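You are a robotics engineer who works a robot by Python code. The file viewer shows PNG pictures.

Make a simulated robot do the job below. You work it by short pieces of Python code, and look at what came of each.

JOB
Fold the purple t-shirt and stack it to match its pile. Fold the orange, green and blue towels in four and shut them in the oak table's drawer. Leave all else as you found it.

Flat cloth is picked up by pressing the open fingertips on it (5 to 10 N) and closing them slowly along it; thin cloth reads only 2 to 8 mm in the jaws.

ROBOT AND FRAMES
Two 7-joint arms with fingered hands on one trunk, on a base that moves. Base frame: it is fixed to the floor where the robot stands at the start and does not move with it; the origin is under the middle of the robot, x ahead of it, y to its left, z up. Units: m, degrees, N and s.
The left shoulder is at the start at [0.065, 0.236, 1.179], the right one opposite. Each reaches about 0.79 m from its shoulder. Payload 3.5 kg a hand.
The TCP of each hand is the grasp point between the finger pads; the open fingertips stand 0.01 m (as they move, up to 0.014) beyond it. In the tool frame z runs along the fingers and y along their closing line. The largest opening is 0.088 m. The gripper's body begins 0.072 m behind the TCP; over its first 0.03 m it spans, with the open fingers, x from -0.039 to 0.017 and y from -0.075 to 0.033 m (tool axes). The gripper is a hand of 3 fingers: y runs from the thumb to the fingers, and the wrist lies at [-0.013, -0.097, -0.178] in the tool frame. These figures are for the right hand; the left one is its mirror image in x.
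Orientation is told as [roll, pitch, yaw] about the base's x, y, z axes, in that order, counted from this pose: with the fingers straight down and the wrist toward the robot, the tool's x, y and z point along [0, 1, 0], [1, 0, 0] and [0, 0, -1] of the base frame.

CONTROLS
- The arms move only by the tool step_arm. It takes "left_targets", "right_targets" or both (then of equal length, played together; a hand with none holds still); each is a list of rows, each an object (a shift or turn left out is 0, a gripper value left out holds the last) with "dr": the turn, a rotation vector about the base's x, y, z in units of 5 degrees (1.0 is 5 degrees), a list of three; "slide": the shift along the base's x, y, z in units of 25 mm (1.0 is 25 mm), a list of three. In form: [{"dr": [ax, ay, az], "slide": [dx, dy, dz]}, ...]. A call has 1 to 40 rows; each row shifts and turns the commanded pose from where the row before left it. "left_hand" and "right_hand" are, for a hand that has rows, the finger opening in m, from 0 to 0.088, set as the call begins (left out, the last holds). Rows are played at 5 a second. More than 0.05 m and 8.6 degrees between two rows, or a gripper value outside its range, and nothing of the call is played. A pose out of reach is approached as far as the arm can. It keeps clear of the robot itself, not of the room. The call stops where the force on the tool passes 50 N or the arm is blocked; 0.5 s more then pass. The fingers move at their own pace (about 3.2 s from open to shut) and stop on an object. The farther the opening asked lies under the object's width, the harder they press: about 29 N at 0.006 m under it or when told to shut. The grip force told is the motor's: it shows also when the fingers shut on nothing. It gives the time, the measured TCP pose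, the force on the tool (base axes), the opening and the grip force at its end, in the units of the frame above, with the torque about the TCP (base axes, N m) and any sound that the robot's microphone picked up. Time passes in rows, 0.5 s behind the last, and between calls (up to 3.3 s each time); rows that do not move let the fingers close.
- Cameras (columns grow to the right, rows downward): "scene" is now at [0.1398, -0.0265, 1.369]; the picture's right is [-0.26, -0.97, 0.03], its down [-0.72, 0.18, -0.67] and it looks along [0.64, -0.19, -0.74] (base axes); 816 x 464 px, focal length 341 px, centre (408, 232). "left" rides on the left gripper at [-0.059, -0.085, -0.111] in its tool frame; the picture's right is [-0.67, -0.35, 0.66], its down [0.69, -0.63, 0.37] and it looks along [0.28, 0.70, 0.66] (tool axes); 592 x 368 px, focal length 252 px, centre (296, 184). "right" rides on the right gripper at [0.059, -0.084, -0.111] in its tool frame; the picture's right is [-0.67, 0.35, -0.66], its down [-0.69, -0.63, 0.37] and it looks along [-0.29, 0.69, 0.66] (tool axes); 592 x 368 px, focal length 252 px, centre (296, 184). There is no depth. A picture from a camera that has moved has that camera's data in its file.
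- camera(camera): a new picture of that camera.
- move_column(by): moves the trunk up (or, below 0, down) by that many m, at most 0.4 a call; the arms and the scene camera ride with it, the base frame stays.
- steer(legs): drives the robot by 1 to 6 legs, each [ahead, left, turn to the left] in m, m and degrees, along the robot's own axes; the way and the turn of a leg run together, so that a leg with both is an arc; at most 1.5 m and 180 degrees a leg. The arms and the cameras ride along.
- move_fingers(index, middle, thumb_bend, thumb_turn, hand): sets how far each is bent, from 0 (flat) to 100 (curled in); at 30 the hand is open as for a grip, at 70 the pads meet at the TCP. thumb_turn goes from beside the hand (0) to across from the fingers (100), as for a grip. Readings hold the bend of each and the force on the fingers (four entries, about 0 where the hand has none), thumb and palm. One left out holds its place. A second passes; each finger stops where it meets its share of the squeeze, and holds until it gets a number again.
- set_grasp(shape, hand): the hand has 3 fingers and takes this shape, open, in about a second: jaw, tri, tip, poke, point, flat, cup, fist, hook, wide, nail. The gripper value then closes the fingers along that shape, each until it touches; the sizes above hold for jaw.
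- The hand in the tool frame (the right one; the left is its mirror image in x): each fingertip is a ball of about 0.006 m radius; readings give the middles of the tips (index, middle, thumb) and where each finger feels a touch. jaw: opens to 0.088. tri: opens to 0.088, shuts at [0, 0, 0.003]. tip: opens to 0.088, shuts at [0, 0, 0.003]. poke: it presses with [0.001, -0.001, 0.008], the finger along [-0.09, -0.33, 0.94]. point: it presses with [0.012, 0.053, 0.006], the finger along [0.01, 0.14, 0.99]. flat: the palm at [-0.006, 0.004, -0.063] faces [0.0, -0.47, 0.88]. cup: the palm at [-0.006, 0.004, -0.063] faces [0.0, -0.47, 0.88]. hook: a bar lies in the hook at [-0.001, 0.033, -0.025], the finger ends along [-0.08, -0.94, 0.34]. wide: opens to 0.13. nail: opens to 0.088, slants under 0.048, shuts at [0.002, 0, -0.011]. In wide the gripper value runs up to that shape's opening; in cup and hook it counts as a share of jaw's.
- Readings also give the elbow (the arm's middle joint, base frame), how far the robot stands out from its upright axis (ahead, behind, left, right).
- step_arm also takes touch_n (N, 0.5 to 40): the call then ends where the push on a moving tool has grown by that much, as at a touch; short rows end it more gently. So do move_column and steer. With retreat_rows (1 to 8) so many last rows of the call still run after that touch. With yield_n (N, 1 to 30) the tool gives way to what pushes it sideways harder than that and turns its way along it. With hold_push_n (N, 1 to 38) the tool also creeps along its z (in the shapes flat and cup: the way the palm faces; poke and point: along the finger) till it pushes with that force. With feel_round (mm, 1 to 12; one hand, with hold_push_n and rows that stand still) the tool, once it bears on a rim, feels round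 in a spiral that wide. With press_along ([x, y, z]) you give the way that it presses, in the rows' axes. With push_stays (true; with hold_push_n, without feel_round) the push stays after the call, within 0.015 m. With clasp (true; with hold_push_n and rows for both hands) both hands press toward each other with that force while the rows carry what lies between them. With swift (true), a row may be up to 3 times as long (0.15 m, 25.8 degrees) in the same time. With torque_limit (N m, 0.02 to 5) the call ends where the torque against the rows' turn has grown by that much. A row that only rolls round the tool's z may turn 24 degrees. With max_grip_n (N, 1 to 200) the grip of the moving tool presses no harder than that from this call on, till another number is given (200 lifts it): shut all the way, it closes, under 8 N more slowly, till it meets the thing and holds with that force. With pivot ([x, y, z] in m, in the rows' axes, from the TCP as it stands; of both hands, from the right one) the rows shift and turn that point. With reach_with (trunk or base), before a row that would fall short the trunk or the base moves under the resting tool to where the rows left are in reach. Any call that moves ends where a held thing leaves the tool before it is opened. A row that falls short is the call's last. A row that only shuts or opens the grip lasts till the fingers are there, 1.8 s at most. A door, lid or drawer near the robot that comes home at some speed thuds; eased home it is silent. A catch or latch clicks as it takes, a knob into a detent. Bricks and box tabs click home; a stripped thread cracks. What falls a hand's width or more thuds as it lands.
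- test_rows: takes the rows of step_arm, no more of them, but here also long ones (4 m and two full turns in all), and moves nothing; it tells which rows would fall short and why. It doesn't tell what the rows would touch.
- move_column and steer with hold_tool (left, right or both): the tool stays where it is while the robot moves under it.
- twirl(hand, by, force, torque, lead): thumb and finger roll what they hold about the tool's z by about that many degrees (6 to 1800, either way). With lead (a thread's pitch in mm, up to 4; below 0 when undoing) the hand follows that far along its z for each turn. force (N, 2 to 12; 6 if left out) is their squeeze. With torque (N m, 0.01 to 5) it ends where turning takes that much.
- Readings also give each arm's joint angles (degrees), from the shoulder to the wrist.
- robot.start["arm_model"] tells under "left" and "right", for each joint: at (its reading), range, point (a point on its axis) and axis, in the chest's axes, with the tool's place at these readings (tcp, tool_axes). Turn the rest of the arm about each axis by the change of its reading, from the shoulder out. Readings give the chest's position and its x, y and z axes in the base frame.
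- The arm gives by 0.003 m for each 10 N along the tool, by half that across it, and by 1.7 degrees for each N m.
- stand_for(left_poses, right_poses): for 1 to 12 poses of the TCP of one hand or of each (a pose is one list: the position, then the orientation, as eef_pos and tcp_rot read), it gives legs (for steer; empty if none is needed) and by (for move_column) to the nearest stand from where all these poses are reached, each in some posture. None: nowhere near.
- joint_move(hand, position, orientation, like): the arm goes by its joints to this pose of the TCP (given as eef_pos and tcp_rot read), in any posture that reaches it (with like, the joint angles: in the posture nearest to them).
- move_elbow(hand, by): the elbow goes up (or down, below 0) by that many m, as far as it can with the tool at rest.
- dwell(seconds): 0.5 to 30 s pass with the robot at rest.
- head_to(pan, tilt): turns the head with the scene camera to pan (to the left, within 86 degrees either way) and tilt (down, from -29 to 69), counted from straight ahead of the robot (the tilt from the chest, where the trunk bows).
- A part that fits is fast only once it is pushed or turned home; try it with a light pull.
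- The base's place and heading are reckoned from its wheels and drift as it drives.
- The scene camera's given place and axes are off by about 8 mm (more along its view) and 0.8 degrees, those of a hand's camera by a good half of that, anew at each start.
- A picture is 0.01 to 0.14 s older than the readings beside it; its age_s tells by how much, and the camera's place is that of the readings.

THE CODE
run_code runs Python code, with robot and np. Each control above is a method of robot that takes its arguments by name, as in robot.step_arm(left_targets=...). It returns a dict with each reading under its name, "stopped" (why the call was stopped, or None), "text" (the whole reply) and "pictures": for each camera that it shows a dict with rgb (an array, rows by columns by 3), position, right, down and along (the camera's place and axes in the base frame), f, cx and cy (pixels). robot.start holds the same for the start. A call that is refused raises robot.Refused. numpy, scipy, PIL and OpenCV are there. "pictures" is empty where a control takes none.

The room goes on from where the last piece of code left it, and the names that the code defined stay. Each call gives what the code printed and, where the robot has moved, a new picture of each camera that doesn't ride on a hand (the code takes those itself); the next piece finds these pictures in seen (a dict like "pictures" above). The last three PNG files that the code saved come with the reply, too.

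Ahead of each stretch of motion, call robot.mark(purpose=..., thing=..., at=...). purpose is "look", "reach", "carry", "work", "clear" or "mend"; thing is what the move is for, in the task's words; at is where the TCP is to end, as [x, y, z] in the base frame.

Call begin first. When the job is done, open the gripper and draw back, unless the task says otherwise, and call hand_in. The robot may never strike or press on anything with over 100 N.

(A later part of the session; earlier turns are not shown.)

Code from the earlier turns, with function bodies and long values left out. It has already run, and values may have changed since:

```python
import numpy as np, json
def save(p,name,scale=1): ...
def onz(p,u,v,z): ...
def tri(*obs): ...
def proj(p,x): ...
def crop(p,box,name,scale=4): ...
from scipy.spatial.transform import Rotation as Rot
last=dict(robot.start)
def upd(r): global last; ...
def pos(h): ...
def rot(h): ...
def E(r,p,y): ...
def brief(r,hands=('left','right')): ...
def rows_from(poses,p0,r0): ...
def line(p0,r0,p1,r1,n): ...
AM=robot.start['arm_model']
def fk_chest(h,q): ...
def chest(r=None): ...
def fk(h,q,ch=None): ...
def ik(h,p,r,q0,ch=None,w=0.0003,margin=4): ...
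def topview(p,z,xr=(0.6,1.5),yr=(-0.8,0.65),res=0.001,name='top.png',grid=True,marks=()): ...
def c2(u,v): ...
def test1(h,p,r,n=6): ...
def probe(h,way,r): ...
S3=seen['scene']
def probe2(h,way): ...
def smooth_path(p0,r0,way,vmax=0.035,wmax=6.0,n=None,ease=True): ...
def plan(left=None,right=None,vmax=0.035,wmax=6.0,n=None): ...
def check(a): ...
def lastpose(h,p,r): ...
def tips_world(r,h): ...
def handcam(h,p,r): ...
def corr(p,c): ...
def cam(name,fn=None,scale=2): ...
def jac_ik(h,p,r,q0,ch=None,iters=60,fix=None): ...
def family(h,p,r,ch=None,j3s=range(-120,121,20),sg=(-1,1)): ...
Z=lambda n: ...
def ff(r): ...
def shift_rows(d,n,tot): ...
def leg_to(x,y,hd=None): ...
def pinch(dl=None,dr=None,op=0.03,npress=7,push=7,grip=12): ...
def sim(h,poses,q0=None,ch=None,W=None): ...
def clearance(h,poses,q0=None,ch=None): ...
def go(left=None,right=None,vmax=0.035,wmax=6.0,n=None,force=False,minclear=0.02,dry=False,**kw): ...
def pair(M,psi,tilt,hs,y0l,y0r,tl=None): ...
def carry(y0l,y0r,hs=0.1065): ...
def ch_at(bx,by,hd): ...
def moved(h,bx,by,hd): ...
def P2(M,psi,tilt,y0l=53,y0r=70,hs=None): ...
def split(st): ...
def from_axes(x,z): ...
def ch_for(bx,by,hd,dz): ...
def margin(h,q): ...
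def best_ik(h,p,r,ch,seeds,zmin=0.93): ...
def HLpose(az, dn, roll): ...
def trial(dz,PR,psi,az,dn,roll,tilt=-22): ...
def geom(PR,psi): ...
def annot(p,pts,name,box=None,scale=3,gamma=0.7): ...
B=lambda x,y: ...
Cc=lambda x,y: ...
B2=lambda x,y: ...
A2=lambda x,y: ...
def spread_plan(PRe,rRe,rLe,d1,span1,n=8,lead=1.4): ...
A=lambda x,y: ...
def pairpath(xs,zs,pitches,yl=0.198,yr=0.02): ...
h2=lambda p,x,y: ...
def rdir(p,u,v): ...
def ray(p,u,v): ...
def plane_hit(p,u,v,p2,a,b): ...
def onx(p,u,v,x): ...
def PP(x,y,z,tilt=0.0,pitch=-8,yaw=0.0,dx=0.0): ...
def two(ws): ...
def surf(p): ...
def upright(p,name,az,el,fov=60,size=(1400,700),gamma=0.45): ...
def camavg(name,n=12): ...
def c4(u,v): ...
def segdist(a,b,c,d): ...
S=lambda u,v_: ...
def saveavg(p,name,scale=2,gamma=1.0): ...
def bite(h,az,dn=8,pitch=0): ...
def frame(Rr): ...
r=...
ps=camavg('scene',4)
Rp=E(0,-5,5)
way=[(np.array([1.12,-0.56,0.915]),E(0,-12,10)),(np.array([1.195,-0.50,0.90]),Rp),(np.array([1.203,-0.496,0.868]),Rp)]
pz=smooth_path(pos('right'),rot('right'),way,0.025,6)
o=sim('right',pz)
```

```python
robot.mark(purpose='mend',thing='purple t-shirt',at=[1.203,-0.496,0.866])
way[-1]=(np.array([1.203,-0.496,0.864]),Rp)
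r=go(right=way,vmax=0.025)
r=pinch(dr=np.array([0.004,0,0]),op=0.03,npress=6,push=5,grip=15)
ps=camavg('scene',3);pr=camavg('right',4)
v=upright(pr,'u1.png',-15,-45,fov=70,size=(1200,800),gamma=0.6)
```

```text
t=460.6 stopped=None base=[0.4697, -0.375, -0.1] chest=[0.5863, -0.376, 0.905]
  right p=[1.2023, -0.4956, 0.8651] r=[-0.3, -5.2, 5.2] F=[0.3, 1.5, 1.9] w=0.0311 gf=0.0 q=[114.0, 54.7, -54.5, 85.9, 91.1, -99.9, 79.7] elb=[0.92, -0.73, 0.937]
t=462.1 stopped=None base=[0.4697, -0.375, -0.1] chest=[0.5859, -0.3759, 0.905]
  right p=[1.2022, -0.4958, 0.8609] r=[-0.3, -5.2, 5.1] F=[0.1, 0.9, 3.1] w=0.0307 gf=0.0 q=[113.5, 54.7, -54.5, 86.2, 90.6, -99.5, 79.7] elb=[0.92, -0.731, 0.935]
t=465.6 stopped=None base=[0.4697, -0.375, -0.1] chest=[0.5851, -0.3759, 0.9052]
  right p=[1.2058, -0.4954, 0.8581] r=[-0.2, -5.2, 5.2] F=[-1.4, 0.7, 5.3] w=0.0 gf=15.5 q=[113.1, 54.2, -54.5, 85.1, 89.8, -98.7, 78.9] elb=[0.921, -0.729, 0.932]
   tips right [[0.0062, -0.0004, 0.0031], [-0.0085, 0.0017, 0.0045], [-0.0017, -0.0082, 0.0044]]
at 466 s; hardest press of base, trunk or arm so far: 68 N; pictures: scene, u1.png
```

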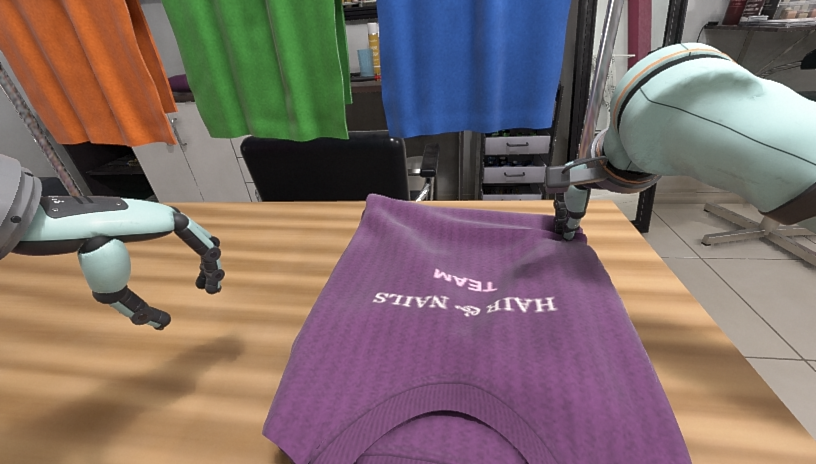

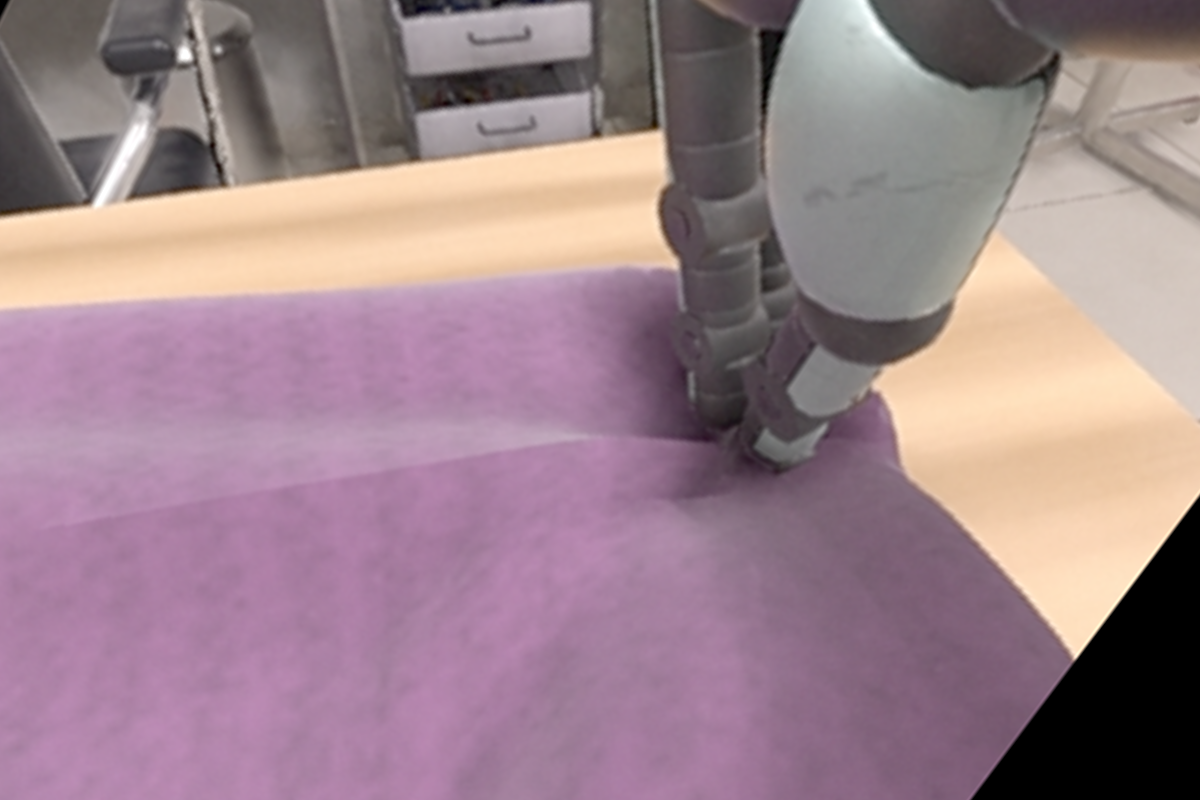

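```python
robot.mark(purpose='mend',thing='purple t-shirt',at=[1.243,-0.486,0.874])
H0=onz(*h2(ps,1108,612),0.874)
way=[(np.array([1.211,-0.494,0.874]),Rp),(np.array([1.243,-0.486,0.874]),Rp)]
r=go(right=way,vmax=0.008)
ps=camavg('scene',3);pr=camavg('right',4);pl=camavg('left',4)
v=upright(pr,'u1.png',-15,-45,fov=80,size=(1200,800),gamma=0.6)
topview(ps,0.865,(0.85,1.35),(-0.65,-0.15),0.0005,'top.png');saveavg(pl,'l.png')
```

```text
t=467.7 stopped=None base=[0.4697, -0.375, -0.1] chest=[0.5862, -0.3757, 0.905]
  right p=[1.2439, -0.486, 0.8726] r=[0.0, -4.8, 4.7] F=[-0.5, 0.2, 1.0] w=0.0 gf=14.7 q=[116.9, 47.4, -54.0, 70.4, 88.2, -96.6, 70.9] elb=[0.933, -0.692, 0.941]
at 468 s; hardest press of base, trunk or arm so far: 68 N; pictures: scene, u1.png, top.png, l.png
```

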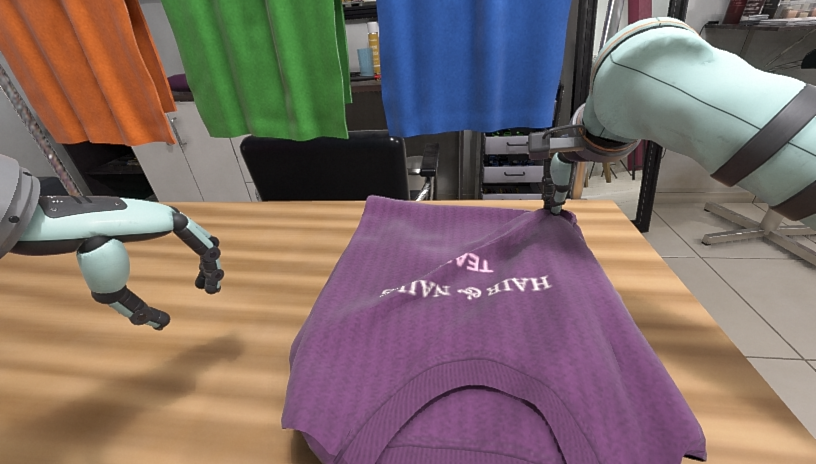

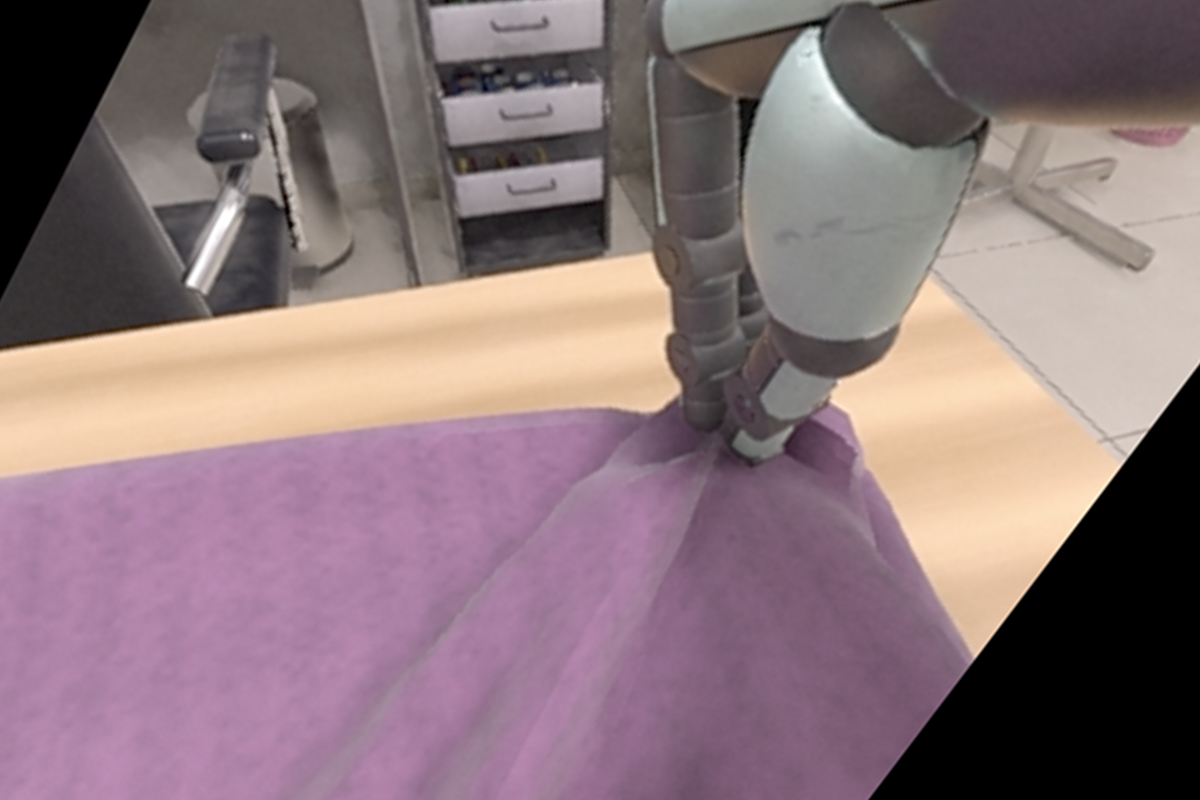

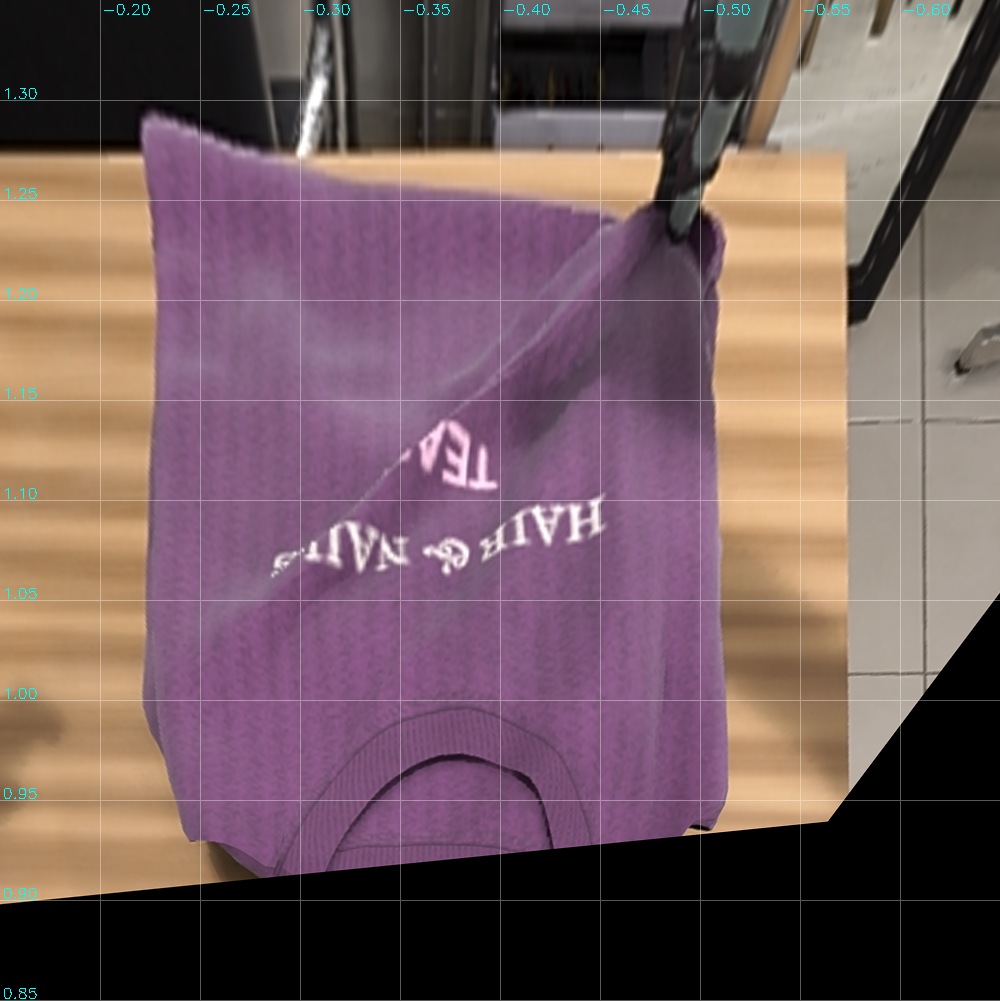

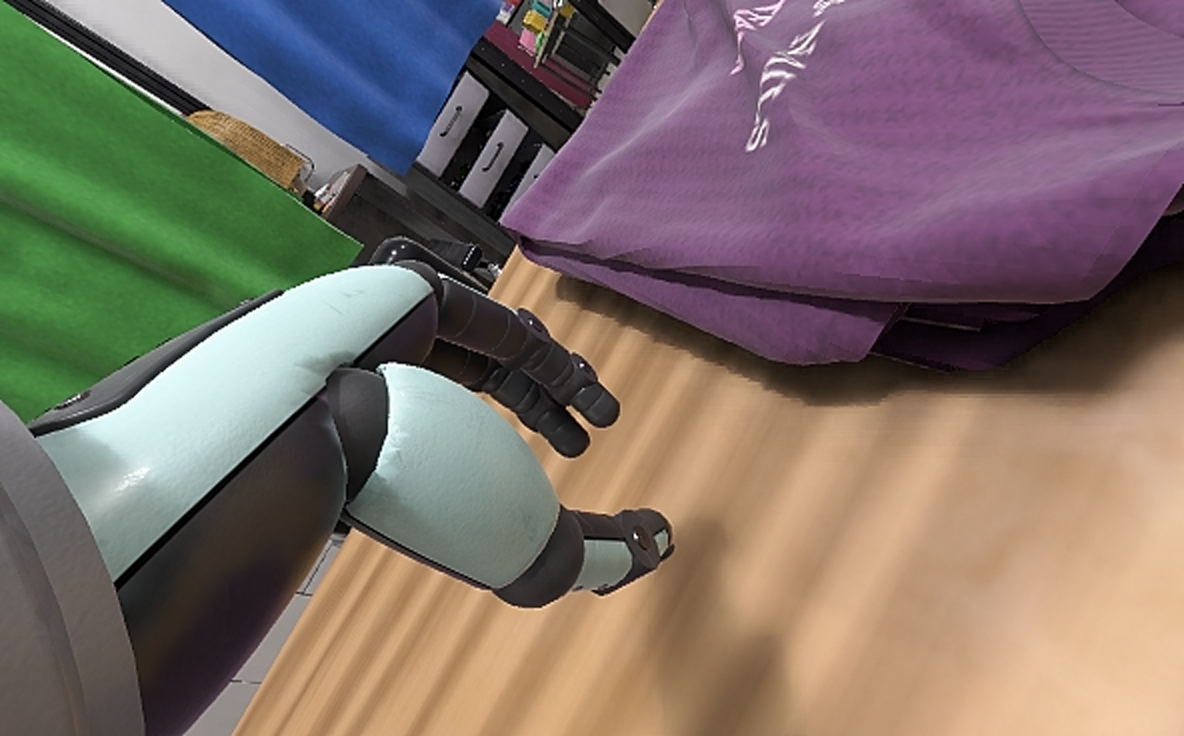

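```python
robot.mark(purpose='clear',thing='purple t-shirt',at=[1.24,-0.50,0.91])
r=upd(robot.step_arm(right_targets=Z(2)+shift_rows(np.array([0,0,0.008]),2,2),right_hand=0.025));brief(r,['right'])
AZ=50
wr=[(np.array([1.25,-0.515,0.92]),E(0,-15,12)),(np.array([1.29,-0.555,0.955]),bite('right',AZ-8,22)),(np.array([1.345,-0.55,0.955]),bite('right',AZ,8))]
wl=[(np.array([1.14,-0.15,0.94]),E(0,-20,-20)),(np.array([1.27,-0.185,0.958]),bite('left',AZ-8,22)),(np.array([1.345,-0.20,0.95]),bite('left',AZ,8))]
go(left=wl,right=wr,vmax=0.025,wmax=6.5,dry=True)
for h,w in (('left',wl),('right',wr)):
    pz=smooth_path(pos(h),rot(h),w,0.025,6.5);o=sim(h,pz)
    for q,e,w_,err in o[::3]+[o[-1]]: print(h,q.round(0),e.round(3),w_.round(3))
ps=camavg('scene',3);topview(ps,0.86,(0.85,1.35),(-0.65,-0.15),0.0005,'top.png');
```

```text
t=469.6 stopped=None base=[0.4697, -0.375, -0.1] chest=[0.5861, -0.3758, 0.905]
  right p=[1.244, -0.4857, 0.88] r=[0.0, -4.9, 4.7] F=[1.3, 0.6, 0.9] w=0.0248 gf=0.1 q=[117.7, 47.1, -53.8, 69.7, 88.8, -97.3, 70.7] elb=[0.934, -0.69, 0.945]
clear left -0.007 (26, np.float64(0.0)) end q [ 97.  51. -34.  70.  45. -41. 127.] elbow [ 0.916 -0.009  0.857] maxerr 0.0003
clear right 0.051 (26, np.float64(0.4)) end q [ 97.  52. -35.  70.  46. -41. 128.] elbow [ 0.916 -0.742  0.863] maxerr 0.0002
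rows 27 ok False
left [ 95.  98. -31. 123. 119. -87.  58.] [0.756 0.133 0.966] [ 0.917 -0.077  1.077]
left [ 96.  89. -31. 116. 108. -86.  56.] [0.793 0.12  0.949] [ 0.953 -0.081  1.076]
left [ 97.  82. -32. 108.  98. -83.  55.] [0.825 0.101 0.933] [ 0.992 -0.085  1.074]
left [ 99.  76. -34. 101.  93. -81.  60.] [0.847 0.084 0.925] [ 1.022 -0.09   1.072]
left [ 99.  73. -35.  99.  84. -80.  79.] [0.858 0.075 0.919] [ 1.035 -0.099  1.063]
left [ 98.  70. -35. 100.  74. -81. 107.] [0.867 0.066 0.909] [ 1.041 -0.115  1.049]
left [ 97.  66. -34.  98.  65. -83. 131.] [0.881 0.051 0.894] [ 1.052 -0.133  1.033]
left [ 96.  60. -33.  93.  56. -78. 142.] [0.895 0.031 0.876] [ 1.076 -0.143  1.015]
left [ 95.  54. -33.  81.  47. -58. 136.] [0.907 0.009 0.86 ] [ 1.121 -0.135  0.985]
left [ 97.  51. -34.  70.  45. -41. 127.] [ 0.916 -0.009  0.857] [ 1.157 -0.126  0.962]
right [116.  50. -52.  72.  87. -93.  66.] [ 0.933 -0.702  0.942] [ 1.127 -0.524  1.056]
right [114.  55. -48.  77.  84. -85.  59.] [ 0.921 -0.732  0.939] [ 1.115 -0.563  1.067]
right [111.  58. -46.  80.  79. -81.  69.] [ 0.914 -0.748  0.933] [ 1.107 -0.58   1.064]
right [108.  60. -44.  84.  71. -80.  93.] [ 0.908 -0.76   0.923] [ 1.097 -0.588  1.054]
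right [104.  60. -41.  87.  64. -81. 120.] [ 0.906 -0.765  0.908] [ 1.092 -0.589  1.039]
right [100.  58. -37.  88.  56. -78. 138.] [ 0.906 -0.764  0.888] [ 1.095 -0.592  1.02 ]
right [ 96.  56. -35.  82.  48. -61. 138.] [ 0.908 -0.758  0.869] [ 1.12  -0.609  0.991]
right [ 97.  52. -35.  70.  46. -41. 127.] [ 0.916 -0.742  0.863] [ 1.156 -0.624  0.967]
at 470 s; hardest press of base, trunk or arm so far: 68 N; pictures: scene, top.png
```

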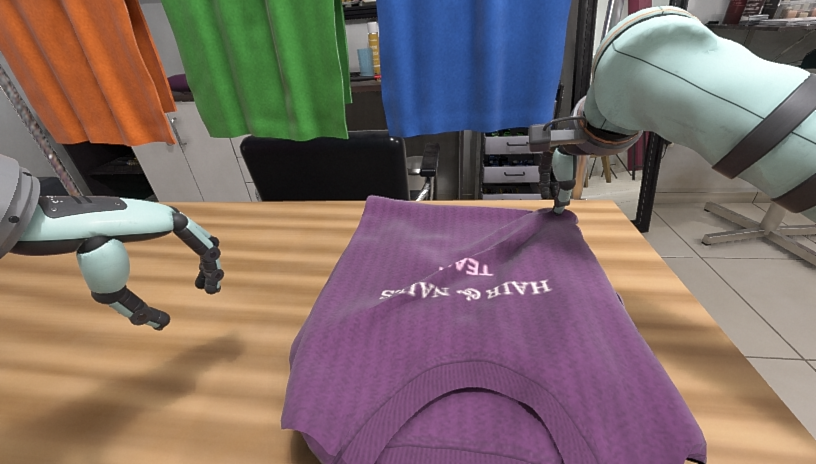

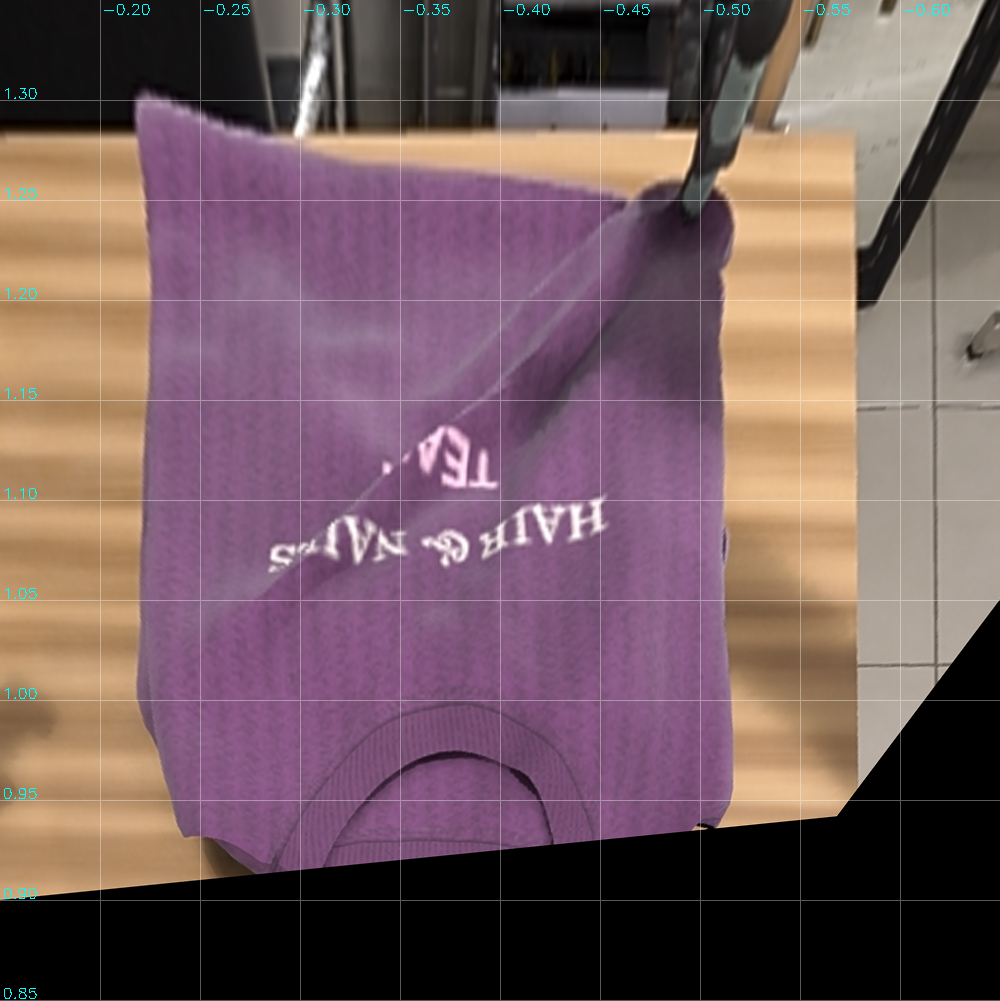

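```python
def elbow_q(h,dz,q0=None,ch=None):
    q=np.array(last[h+'_joint angles'] if q0 is None else q0,float);lo,hi=np.array(AM[h]['range']).T
    p0,Rm0,pts,_=fk(h,q,ch);zt=pts[3][2]+dz
    for it in range(400):
        pp,Rm,pts,axs=fk(h,q,ch)
        J=np.vstack([np.cross(axs,pp-pts).T,0.2*axs.T])
        n=np.linalg.svd(J)[2][-1]
        Je=np.cross(axs,pts[3]-pts).T[2].copy();Je[3:]=0
        g=Je@n;ez=zt-pts[3][2]
        if abs(ez)<0.002 or abs(g)<0.01: break
        e=np.r_[p0-pp,0.2*Rot.from_matrix(Rm0@Rm.T).as_rotvec()]
        q=np.clip(q+np.degrees(np.linalg.pinv(J)@e)+np.sign(g*ez)*n*1.0,lo,hi)
    return q,pts[3]
for h,w,dzs in (('left',wl,(0.08,0.14)),('right',wr,(0.06,0.10))):
    for dz in dzs:
        q0,e0=elbow_q(h,dz)
        s=1 if h=='right' else -1
        ww=w+[(np.array([1.405,-0.376-s*0.112,0.948]),bite(h,AZ,6))]
        pz=smooth_path(pos(h),rot(h),ww,0.025,6.5);m,who,o=clearance(h,pz,q0)
        print(h,dz,q0.round(0),e0.round(3),'clr',round(m,3),who)
        for q,e,w_,err in o[-9::2]: print('   ',q.round(0),e.round(3),w_.round(3),round(err,4))
```

```text
left 0.08 [ 170.  105. -115.  126.  119.  -74.   52.] [0.714 0.132 1.015] clr 0.091 (30, np.float64(0.0))
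    [ 138.   71. -103.   89.   50.  -43.  172.] [0.866 0.032 1.022] [ 1.095 -0.139  1.001] 0.0
    [124.  66. -90.  75.  34. -28. 172.] [0.894 0.018 0.975] [ 1.143 -0.125  0.968] 0.0
    [123.  58. -89.  63.  31. -21. 171.] [ 0.915 -0.014  0.963] [ 1.175 -0.136  0.959] 0.0
    [124.  49. -91.  51.  33. -17. 169.] [ 0.932 -0.055  0.957] [ 1.199 -0.162  0.955] 0.0001
    [126.  41. -96.  39.  38. -12. 166.] [ 0.943 -0.102  0.955] [ 1.216 -0.19   0.954] 0.0001
left 0.14 [ 170.  105. -115.  126.  119.  -74.   52.] [0.714 0.132 1.015] clr 0.091 (30, np.float64(0.0))
    [ 138.   71. -103.   89.   50.  -43.  172.] [0.866 0.032 1.022] [ 1.095 -0.139  1.001] 0.0
    [124.  66. -90.  75.  34. -28. 172.] [0.894 0.018 0.975] [ 1.143 -0.125  0.968] 0.0
    [123.  58. -89.  63.  31. -21. 171.] [ 0.915 -0.014  0.963] [ 1.175 -0.136  0.959] 0.0
    [124.  49. -91.  51.  33. -17. 169.] [ 0.932 -0.055  0.957] [ 1.199 -0.162  0.955] 0.0001
    [126.  41. -96.  39.  38. -12. 166.] [ 0.943 -0.102  0.955] [ 1.216 -0.19   0.954] 0.0001
right 0.06 [131.  52. -81.  70. 100. -80.  70.] [ 0.921 -0.694  1.003] clr 0.062 (23, np.float64(0.0))
    [117.  69. -69.  88.  57. -60. 154.] [ 0.887 -0.783  0.961] [ 1.099 -0.596  1.011] 0.0
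    [111.  65. -66.  78.  45. -39. 153.] [ 0.897 -0.775  0.935] [ 1.134 -0.619  0.977] 0.0001
    [112.  58. -67.  65.  42. -27. 148.] [ 0.916 -0.744  0.927] [ 1.172 -0.618  0.964] 0.0
    [115.  50. -69.  53.  42. -22. 145.] [ 0.934 -0.703  0.926] [ 1.198 -0.593  0.959] 0.0001
    [118.  41. -72.  40.  44. -18. 141.] [ 0.946 -0.656  0.927] [ 1.216 -0.562  0.954] 0.0002
right 0.1 [ 142.   52. -102.   70.  108.  -68.   67.] [ 0.907 -0.684  1.044] clr 0.087 (24, np.float64(0.0))
    [133.  70. -94.  88.  57. -51. 163.] [ 0.875 -0.777  1.01 ] [ 1.099 -0.596  1.011] 0.0
    [124.  67. -88.  78.  40. -32. 168.] [ 0.891 -0.771  0.979] [ 1.135 -0.619  0.978] 0.0
    [122.  60. -87.  65.  34. -22. 167.] [ 0.912 -0.741  0.963] [ 1.172 -0.618  0.964] 0.0
    [123.  51. -88.  53.  35. -17. 165.] [ 0.931 -0.701  0.956] [ 1.198 -0.593  0.959] 0.0001
    [124.  42. -92.  40.  38. -14. 162.] [ 0.944 -0.653  0.951] [ 1.216 -0.562  0.954] 0.0
at 470 s; hardest press of base, trunk or arm so far: 68 N; pictures: none, as the robot has not moved
```

```python
robot.mark(purpose='reach',thing='blue towel',at=[1.345,-0.55,0.955])
r=upd(robot.move_elbow(hand='left',by=0.04));brief(r,['left'])
r=upd(robot.move_elbow(hand='right',by=0.075));brief(r,['right'])
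ok=go(left=wl,right=wr,vmax=0.025,wmax=6.5,dry=True,minclear=0.04)
if ok:
    r=go(left=wl,right=wr,vmax=0.025,wmax=6.5,minclear=0.04,left_hand=0.055,right_hand=0.055)
    ps=camavg('scene',3);pr=camavg('right',4);pl=camavg('left',4)
    saveavg(ps,'s.png');saveavg(pr,'r.png');saveavg(pl,'l.png')
```

```text
t=470.9 stopped=None base=[0.4697, -0.375, -0.1] chest=[0.5862, -0.376, 0.905]
  left p=[1.0036, -0.1337, 0.9077] r=[0.1, -5.1, -24.6] F=[-1.5, -0.5, 0.7] w=0.0307 gf=0.2 q=[140.9, 105.7, -82.1, 126.6, 120.5, -77.0, 53.2] elb=[0.716, 0.131, 1.006]
t=472.0 stopped=None base=[0.4697, -0.375, -0.1] chest=[0.5857, -0.3757, 0.9052]
  right p=[1.2439, -0.4856, 0.8803] r=[0.1, -5.0, 4.6] F=[1.9, 0.2, 0.5] w=0.0248 gf=0.1 q=[134.3, 52.6, -86.7, 70.1, 101.5, -76.9, 69.0] elb=[0.914, -0.696, 1.014]
clear left 0.079 (26, np.float64(0.0)) end q [116.  62. -76.  70.  38. -27. 159.] elbow [0.905 0.011 0.943] maxerr 0.0003
clear right 0.102 (26, np.float64(0.6)) end q [114.  62. -72.  71.  40. -28. 155.] elbow [ 0.905 -0.761  0.939] maxerr 0.0002
rows 27 ok True
t=477.9 stopped=None base=[0.4697, -0.375, -0.1] chest=[0.5865, -0.3765, 0.9051]
  left p=[1.3454, -0.1997, 0.9497] r=[-82.0, 0.0, 39.8] F=[-3.0, -0.9, 4.3] w=0.0533 gf=0.0 q=[111.4, 61.9, -67.4, 71.0, 41.1, -29.6, 151.4] elb=[0.901, 0.012, 0.93]
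  right p=[1.3455, -0.5512, 0.9549] r=[81.9, -0.3, -39.8] F=[3.0, 1.0, 0.0] w=0.0548 gf=0.0 q=[113.1, 62.4, -69.6, 71.1, 41.0, -29.4, 152.6] elb=[0.902, -0.765, 0.937]
at 478 s; hardest press of base, trunk or arm so far: 68 N; pictures: scene, s.png, r.png, l.png
```

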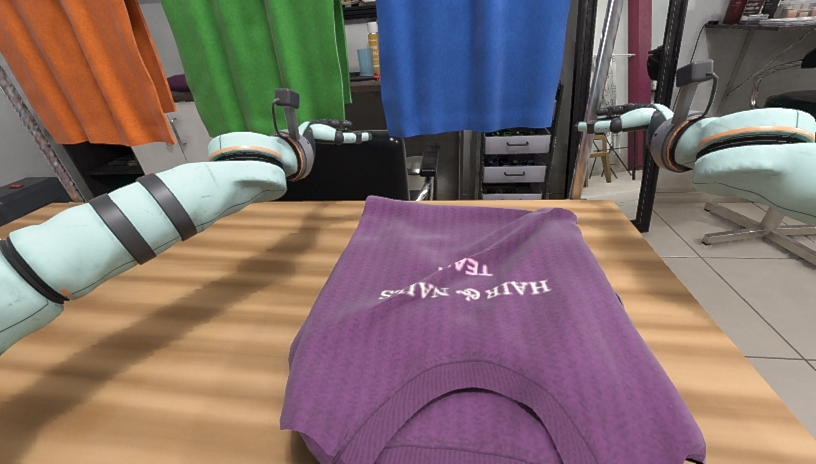

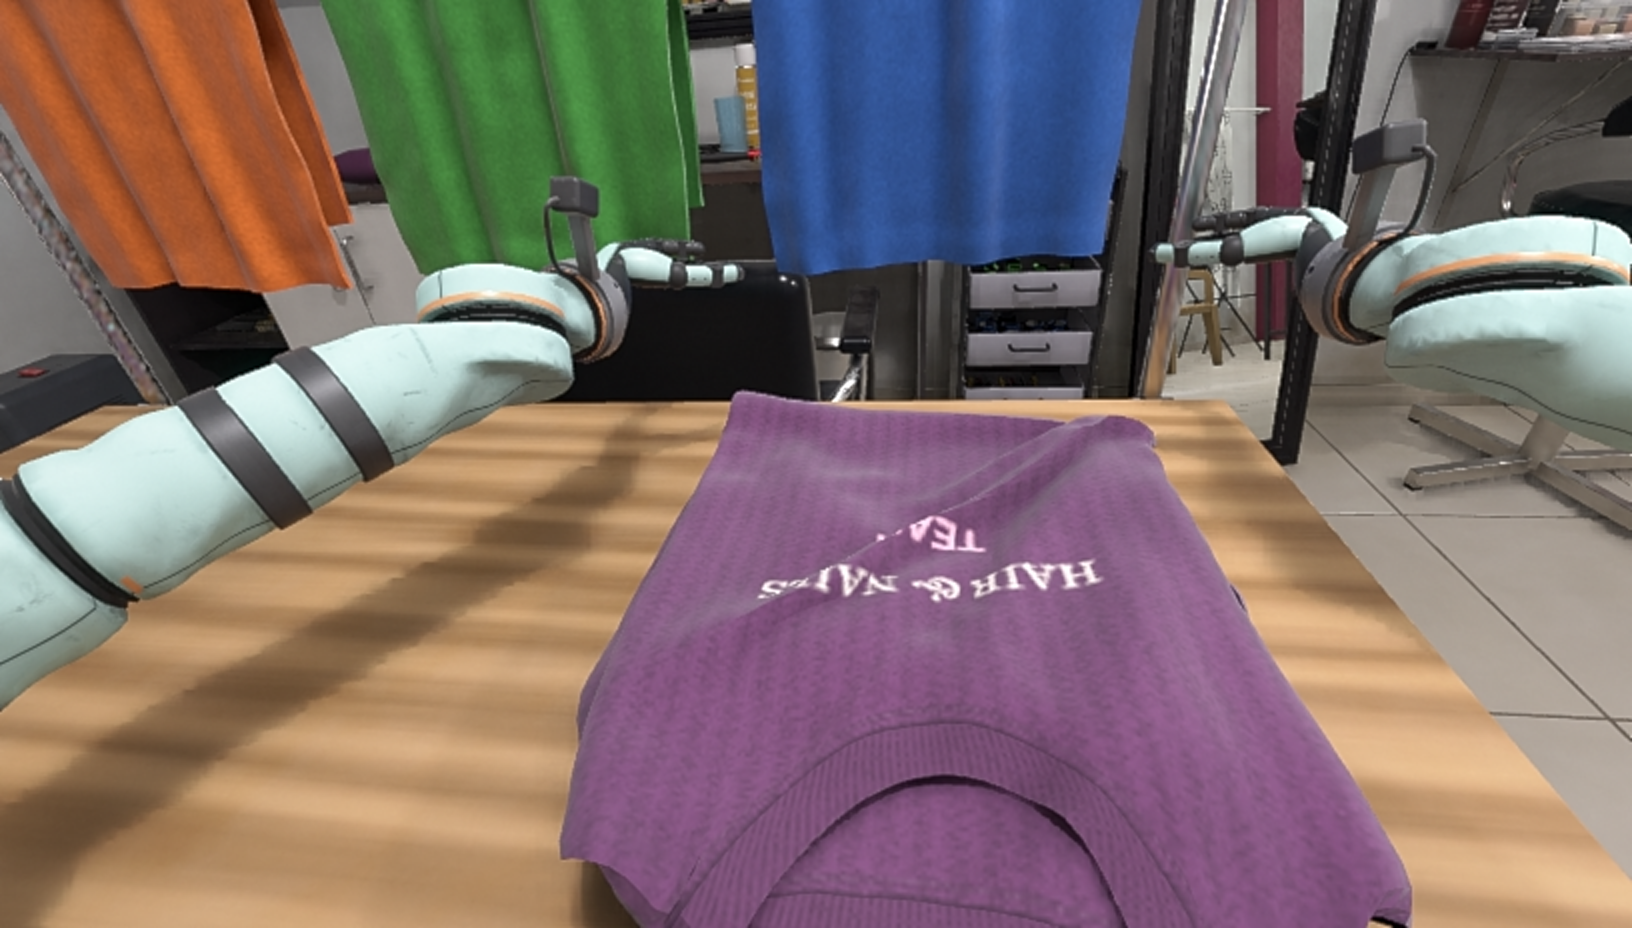

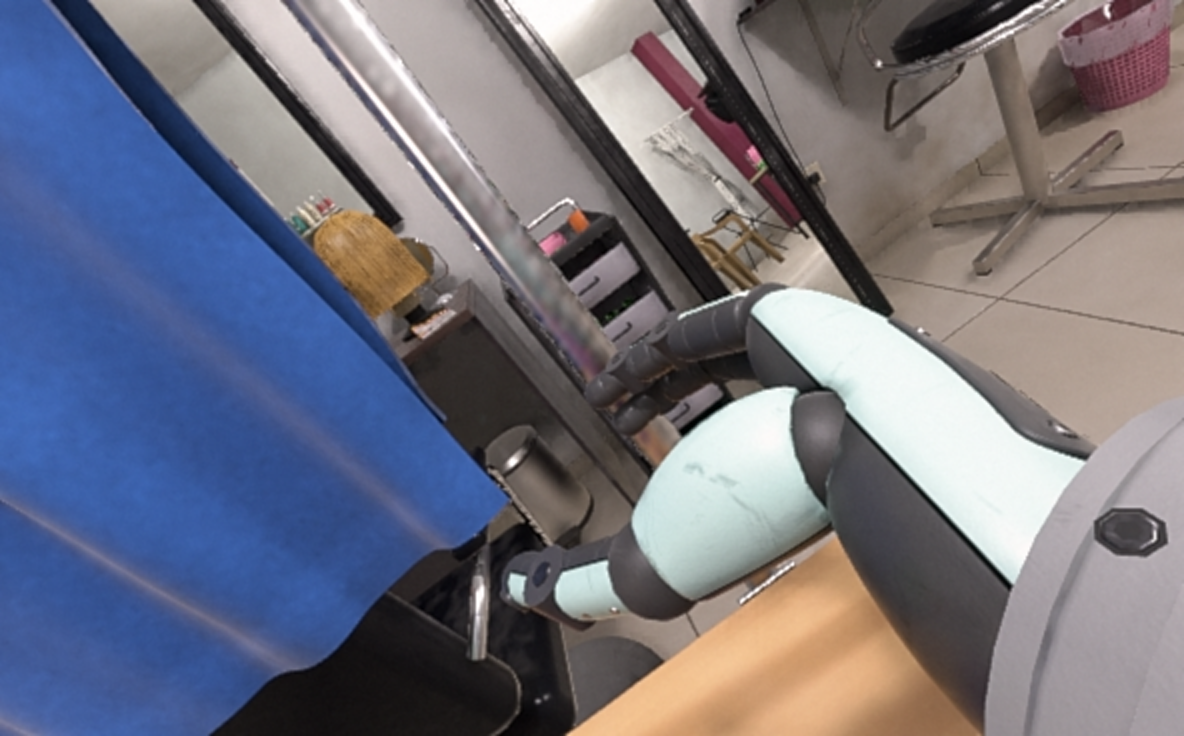

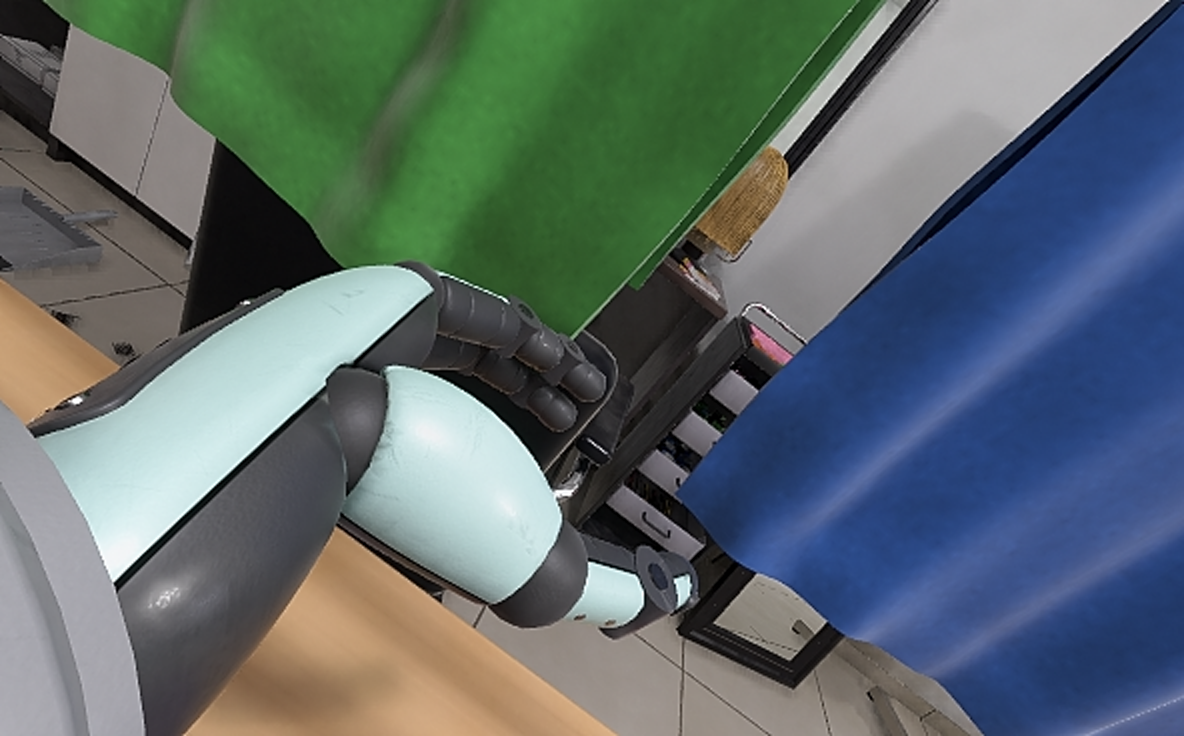

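```python
BR=tri(h2(ps,1101,251),h2(pr,511,502));BL=tri(h2(ps,780,274),h2(pl,675,494));print(BR,BL)
print('hem R',[onz(*h2(pr,*uv),0.932).round(3) for uv in ((511,502),(485,530),(452,548),(400,585),(330,655),(290,672))])
print('hem L',[onz(*h2(pl,*uv),0.924).round(3) for uv in ((675,494),(700,525),(735,560),(790,585),(840,635))])
print('back R',tri(h2(ps,1113,200),h2(pr,445,420)))
print('green BR',tri(h2(ps,696,277),h2(pl,570,338)))
# post: two points on its axis seen from right cam, one from scene
for uv in ((330,20),(620,390)):
    best=min(((tri(h2(ps,1232-(1232-1152)*t,400*t),h2(pr,*uv)),t) for t in np.linspace(-0.3,1,60)),key=lambda a:a[0][1][0]);print('post',best)
print(tips_world(last,'left'),tips_world(last,'right'))
```

```text
(array([ 1.4009, -0.5092,  0.9335]), [0.0025, 0.0025]) (array([ 1.4096, -0.2407,  0.9227]), [0.0, 0.0])
hem R [array([ 1.399, -0.511,  0.932]), array([ 1.393, -0.497,  0.932]), array([ 1.398, -0.479,  0.932]), array([ 1.4  , -0.451,  0.932]), array([ 1.388, -0.417,  0.932]), array([ 1.397, -0.393,  0.932])]
hem L [array([ 1.407, -0.24 ,  0.924]), array([ 1.399, -0.253,  0.924]), array([ 1.394, -0.271,  0.924]), array([ 1.406, -0.302,  0.924]), array([ 1.398, -0.327,  0.924])]
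back R (array([ 1.4062, -0.5126,  0.9747]), [0.0008, 0.0008])
green BR (array([ 1.4346, -0.1599,  0.9274]), [0.0123, 0.0123])
post ((array([ 1.4184, -0.574 ,  1.1027]), [0.0006, 0.0006]), np.float64(-0.013559322033898313))
post ((array([ 1.4128, -0.5745,  0.9372]), [0.0011, 0.0011]), np.float64(0.6033898305084746))
[[ 1.37286485 -0.18079822  0.9542183 ]
 [ 1.37109416 -0.17992276  0.9399306 ]
 [ 1.3205695  -0.22285718  0.94882749]] [[ 1.37396934 -0.56886615  0.95865419]
 [ 1.37256858 -0.57111463  0.94660545]
 [ 1.32098384 -0.52720245  0.95412841]]
at 478 s; hardest press of base, trunk or arm so far: 68 N; pictures: none, as the robot has not moved
```

```python
robot.mark(purpose='reach',thing='blue towel',at=[1.399,-0.484,0.949])
wr=[(np.array([1.399,-0.484,0.949]),bite('right',AZ,6))];wl=[(np.array([1.400,-0.267,0.941]),bite('left',AZ,6))]
go(left=wl,right=wr,vmax=0.012,dry=True,minclear=0.015)
r=go(left=wl,right=wr,vmax=0.012,minclear=0.015,left_hand=0.04,right_hand=0.04)
pr=camavg('right',3);pl=camavg('left',3)
saveavg(pr,'r.png');saveavg(pl,'l.png')
```

```text
clear left 0.015 (9, np.float64(1.0)) end q [116.  41. -70.  43.  39. -20. 146.] elbow [ 0.945 -0.088  0.921] maxerr 0.0003
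clear right 0.023 (9, np.float64(1.0)) end q [118.  43. -72.  44.  40. -21. 148.] elbow [ 0.945 -0.665  0.928] maxerr 0.0002
rows 10 ok False
clear left 0.015 (9, np.float64(1.0)) end q [116.  41. -70.  43.  39. -20. 146.] elbow [ 0.945 -0.088  0.921] maxerr 0.0003
Traceback (most recent call last):
  File "code179", line 5, in <module>
    r=go(left=wl,right=wr,vmax=0.012,minclear=0.015,left_hand=0.04,right_hand=0.04)
  File "code55", line 26, in go
    if not ok and not force: raise RuntimeError('not in reach or not clear')
                             ^^^^^^^^^^^^^^^^^^^^^^^^^^^^^^^^^^^^^^^^^^^^^^^
RuntimeError: not in reach or not clear
at 478 s; hardest press of base, trunk or arm so far: 68 N; pictures: scene
```

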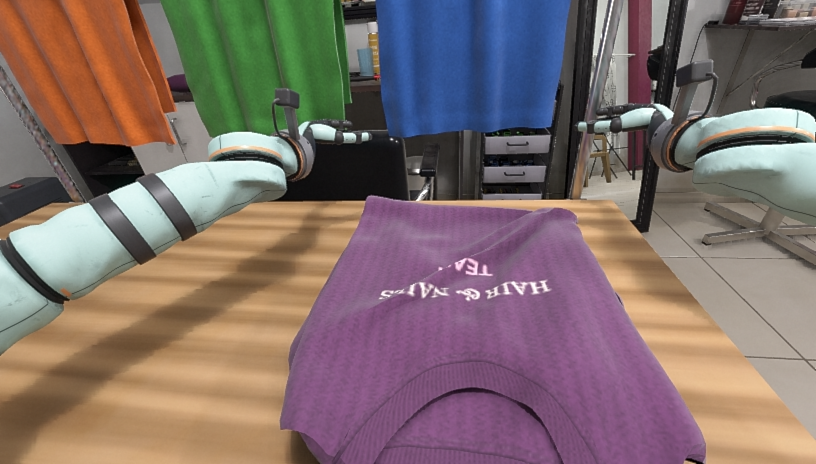

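```python
wr=[(np.array([1.399,-0.484,0.949]),bite('right',AZ,9))];wl=[(np.array([1.400,-0.267,0.941]),bite('left',AZ,9))]
r=go(left=wl,right=wr,vmax=0.012,minclear=0.018,left_hand=0.04,right_hand=0.04)
pr=camavg('right',3);pl=camavg('left',3)
saveavg(pr,'r.png');saveavg(pl,'l.png')
```

```text
t=481.4 stopped=None base=[0.4697, -0.375, -0.1] chest=[0.5875, -0.3765, 0.9048]
  left p=[1.4001, -0.2666, 0.9406] r=[-80.7, 0.1, 40.0] F=[0.3, -1.7, 5.7] w=0.04 gf=0.0 q=[118.3, 42.7, -72.3, 44.2, 47.8, -23.1, 139.4] elb=[0.94, -0.086, 0.933]
  right p=[1.3985, -0.4832, 0.9488] r=[81.6, 0.1, -40.2] F=[1.4, 1.5, -1.4] w=0.0396 gf=0.2 q=[118.9, 43.3, -72.8, 45.5, 45.8, -24.0, 143.1] elb=[0.94, -0.668, 0.936]
at 482 s; hardest press of base, trunk or arm so far: 68 N; pictures: scene, r.png, l.png
```

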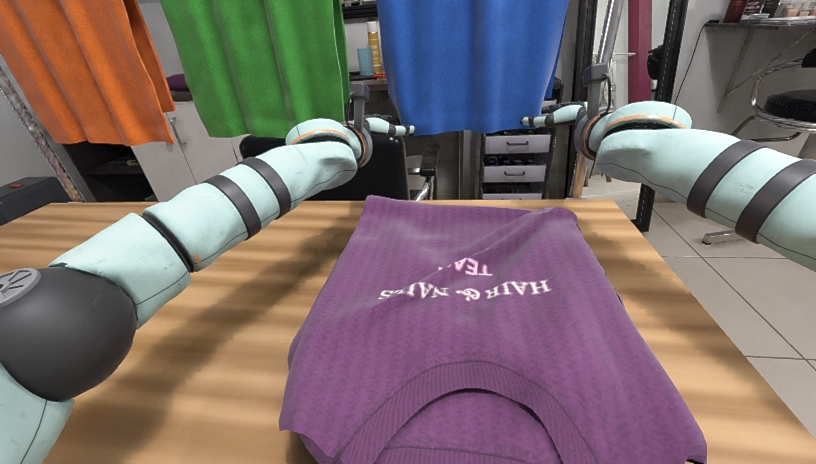

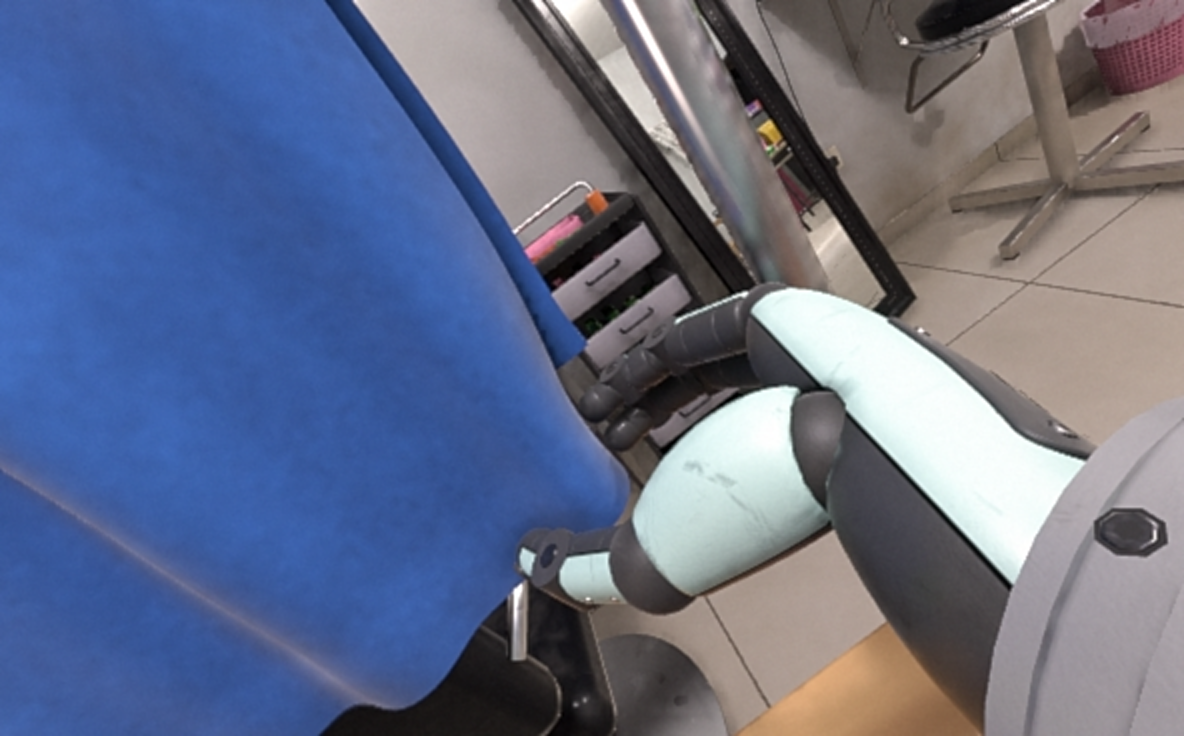

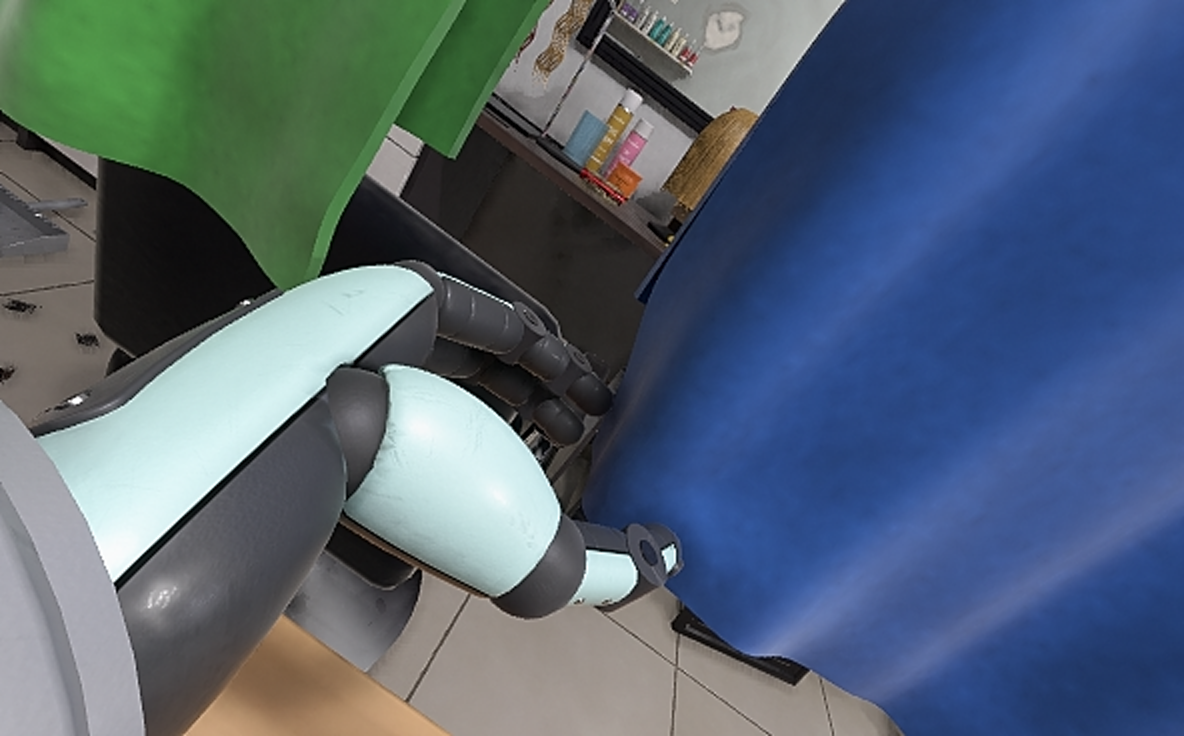

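```python
ps=camavg('scene',6)
annot(ps,[BR[0],BL[0]],'s.png',box=(340,70,620,170),scale=5,gamma=0.6)
annot(pr,[BR[0],BR[0]+[0,0,0.016],BR[0]+[0,0,0.04],pos('right')],'r.png',box=(200,130,400,330),scale=5,gamma=0.55)
annot(pl,[BL[0],BL[0]+[0,0,0.018],BL[0]+[0,0,0.04],pos('left')],'l.png',box=(220,130,420,330),scale=5,gamma=0.45)
```

```text
at 482 s; hardest press of base, trunk or arm so far: 68 N; pictures: s.png, r.png, l.png
```

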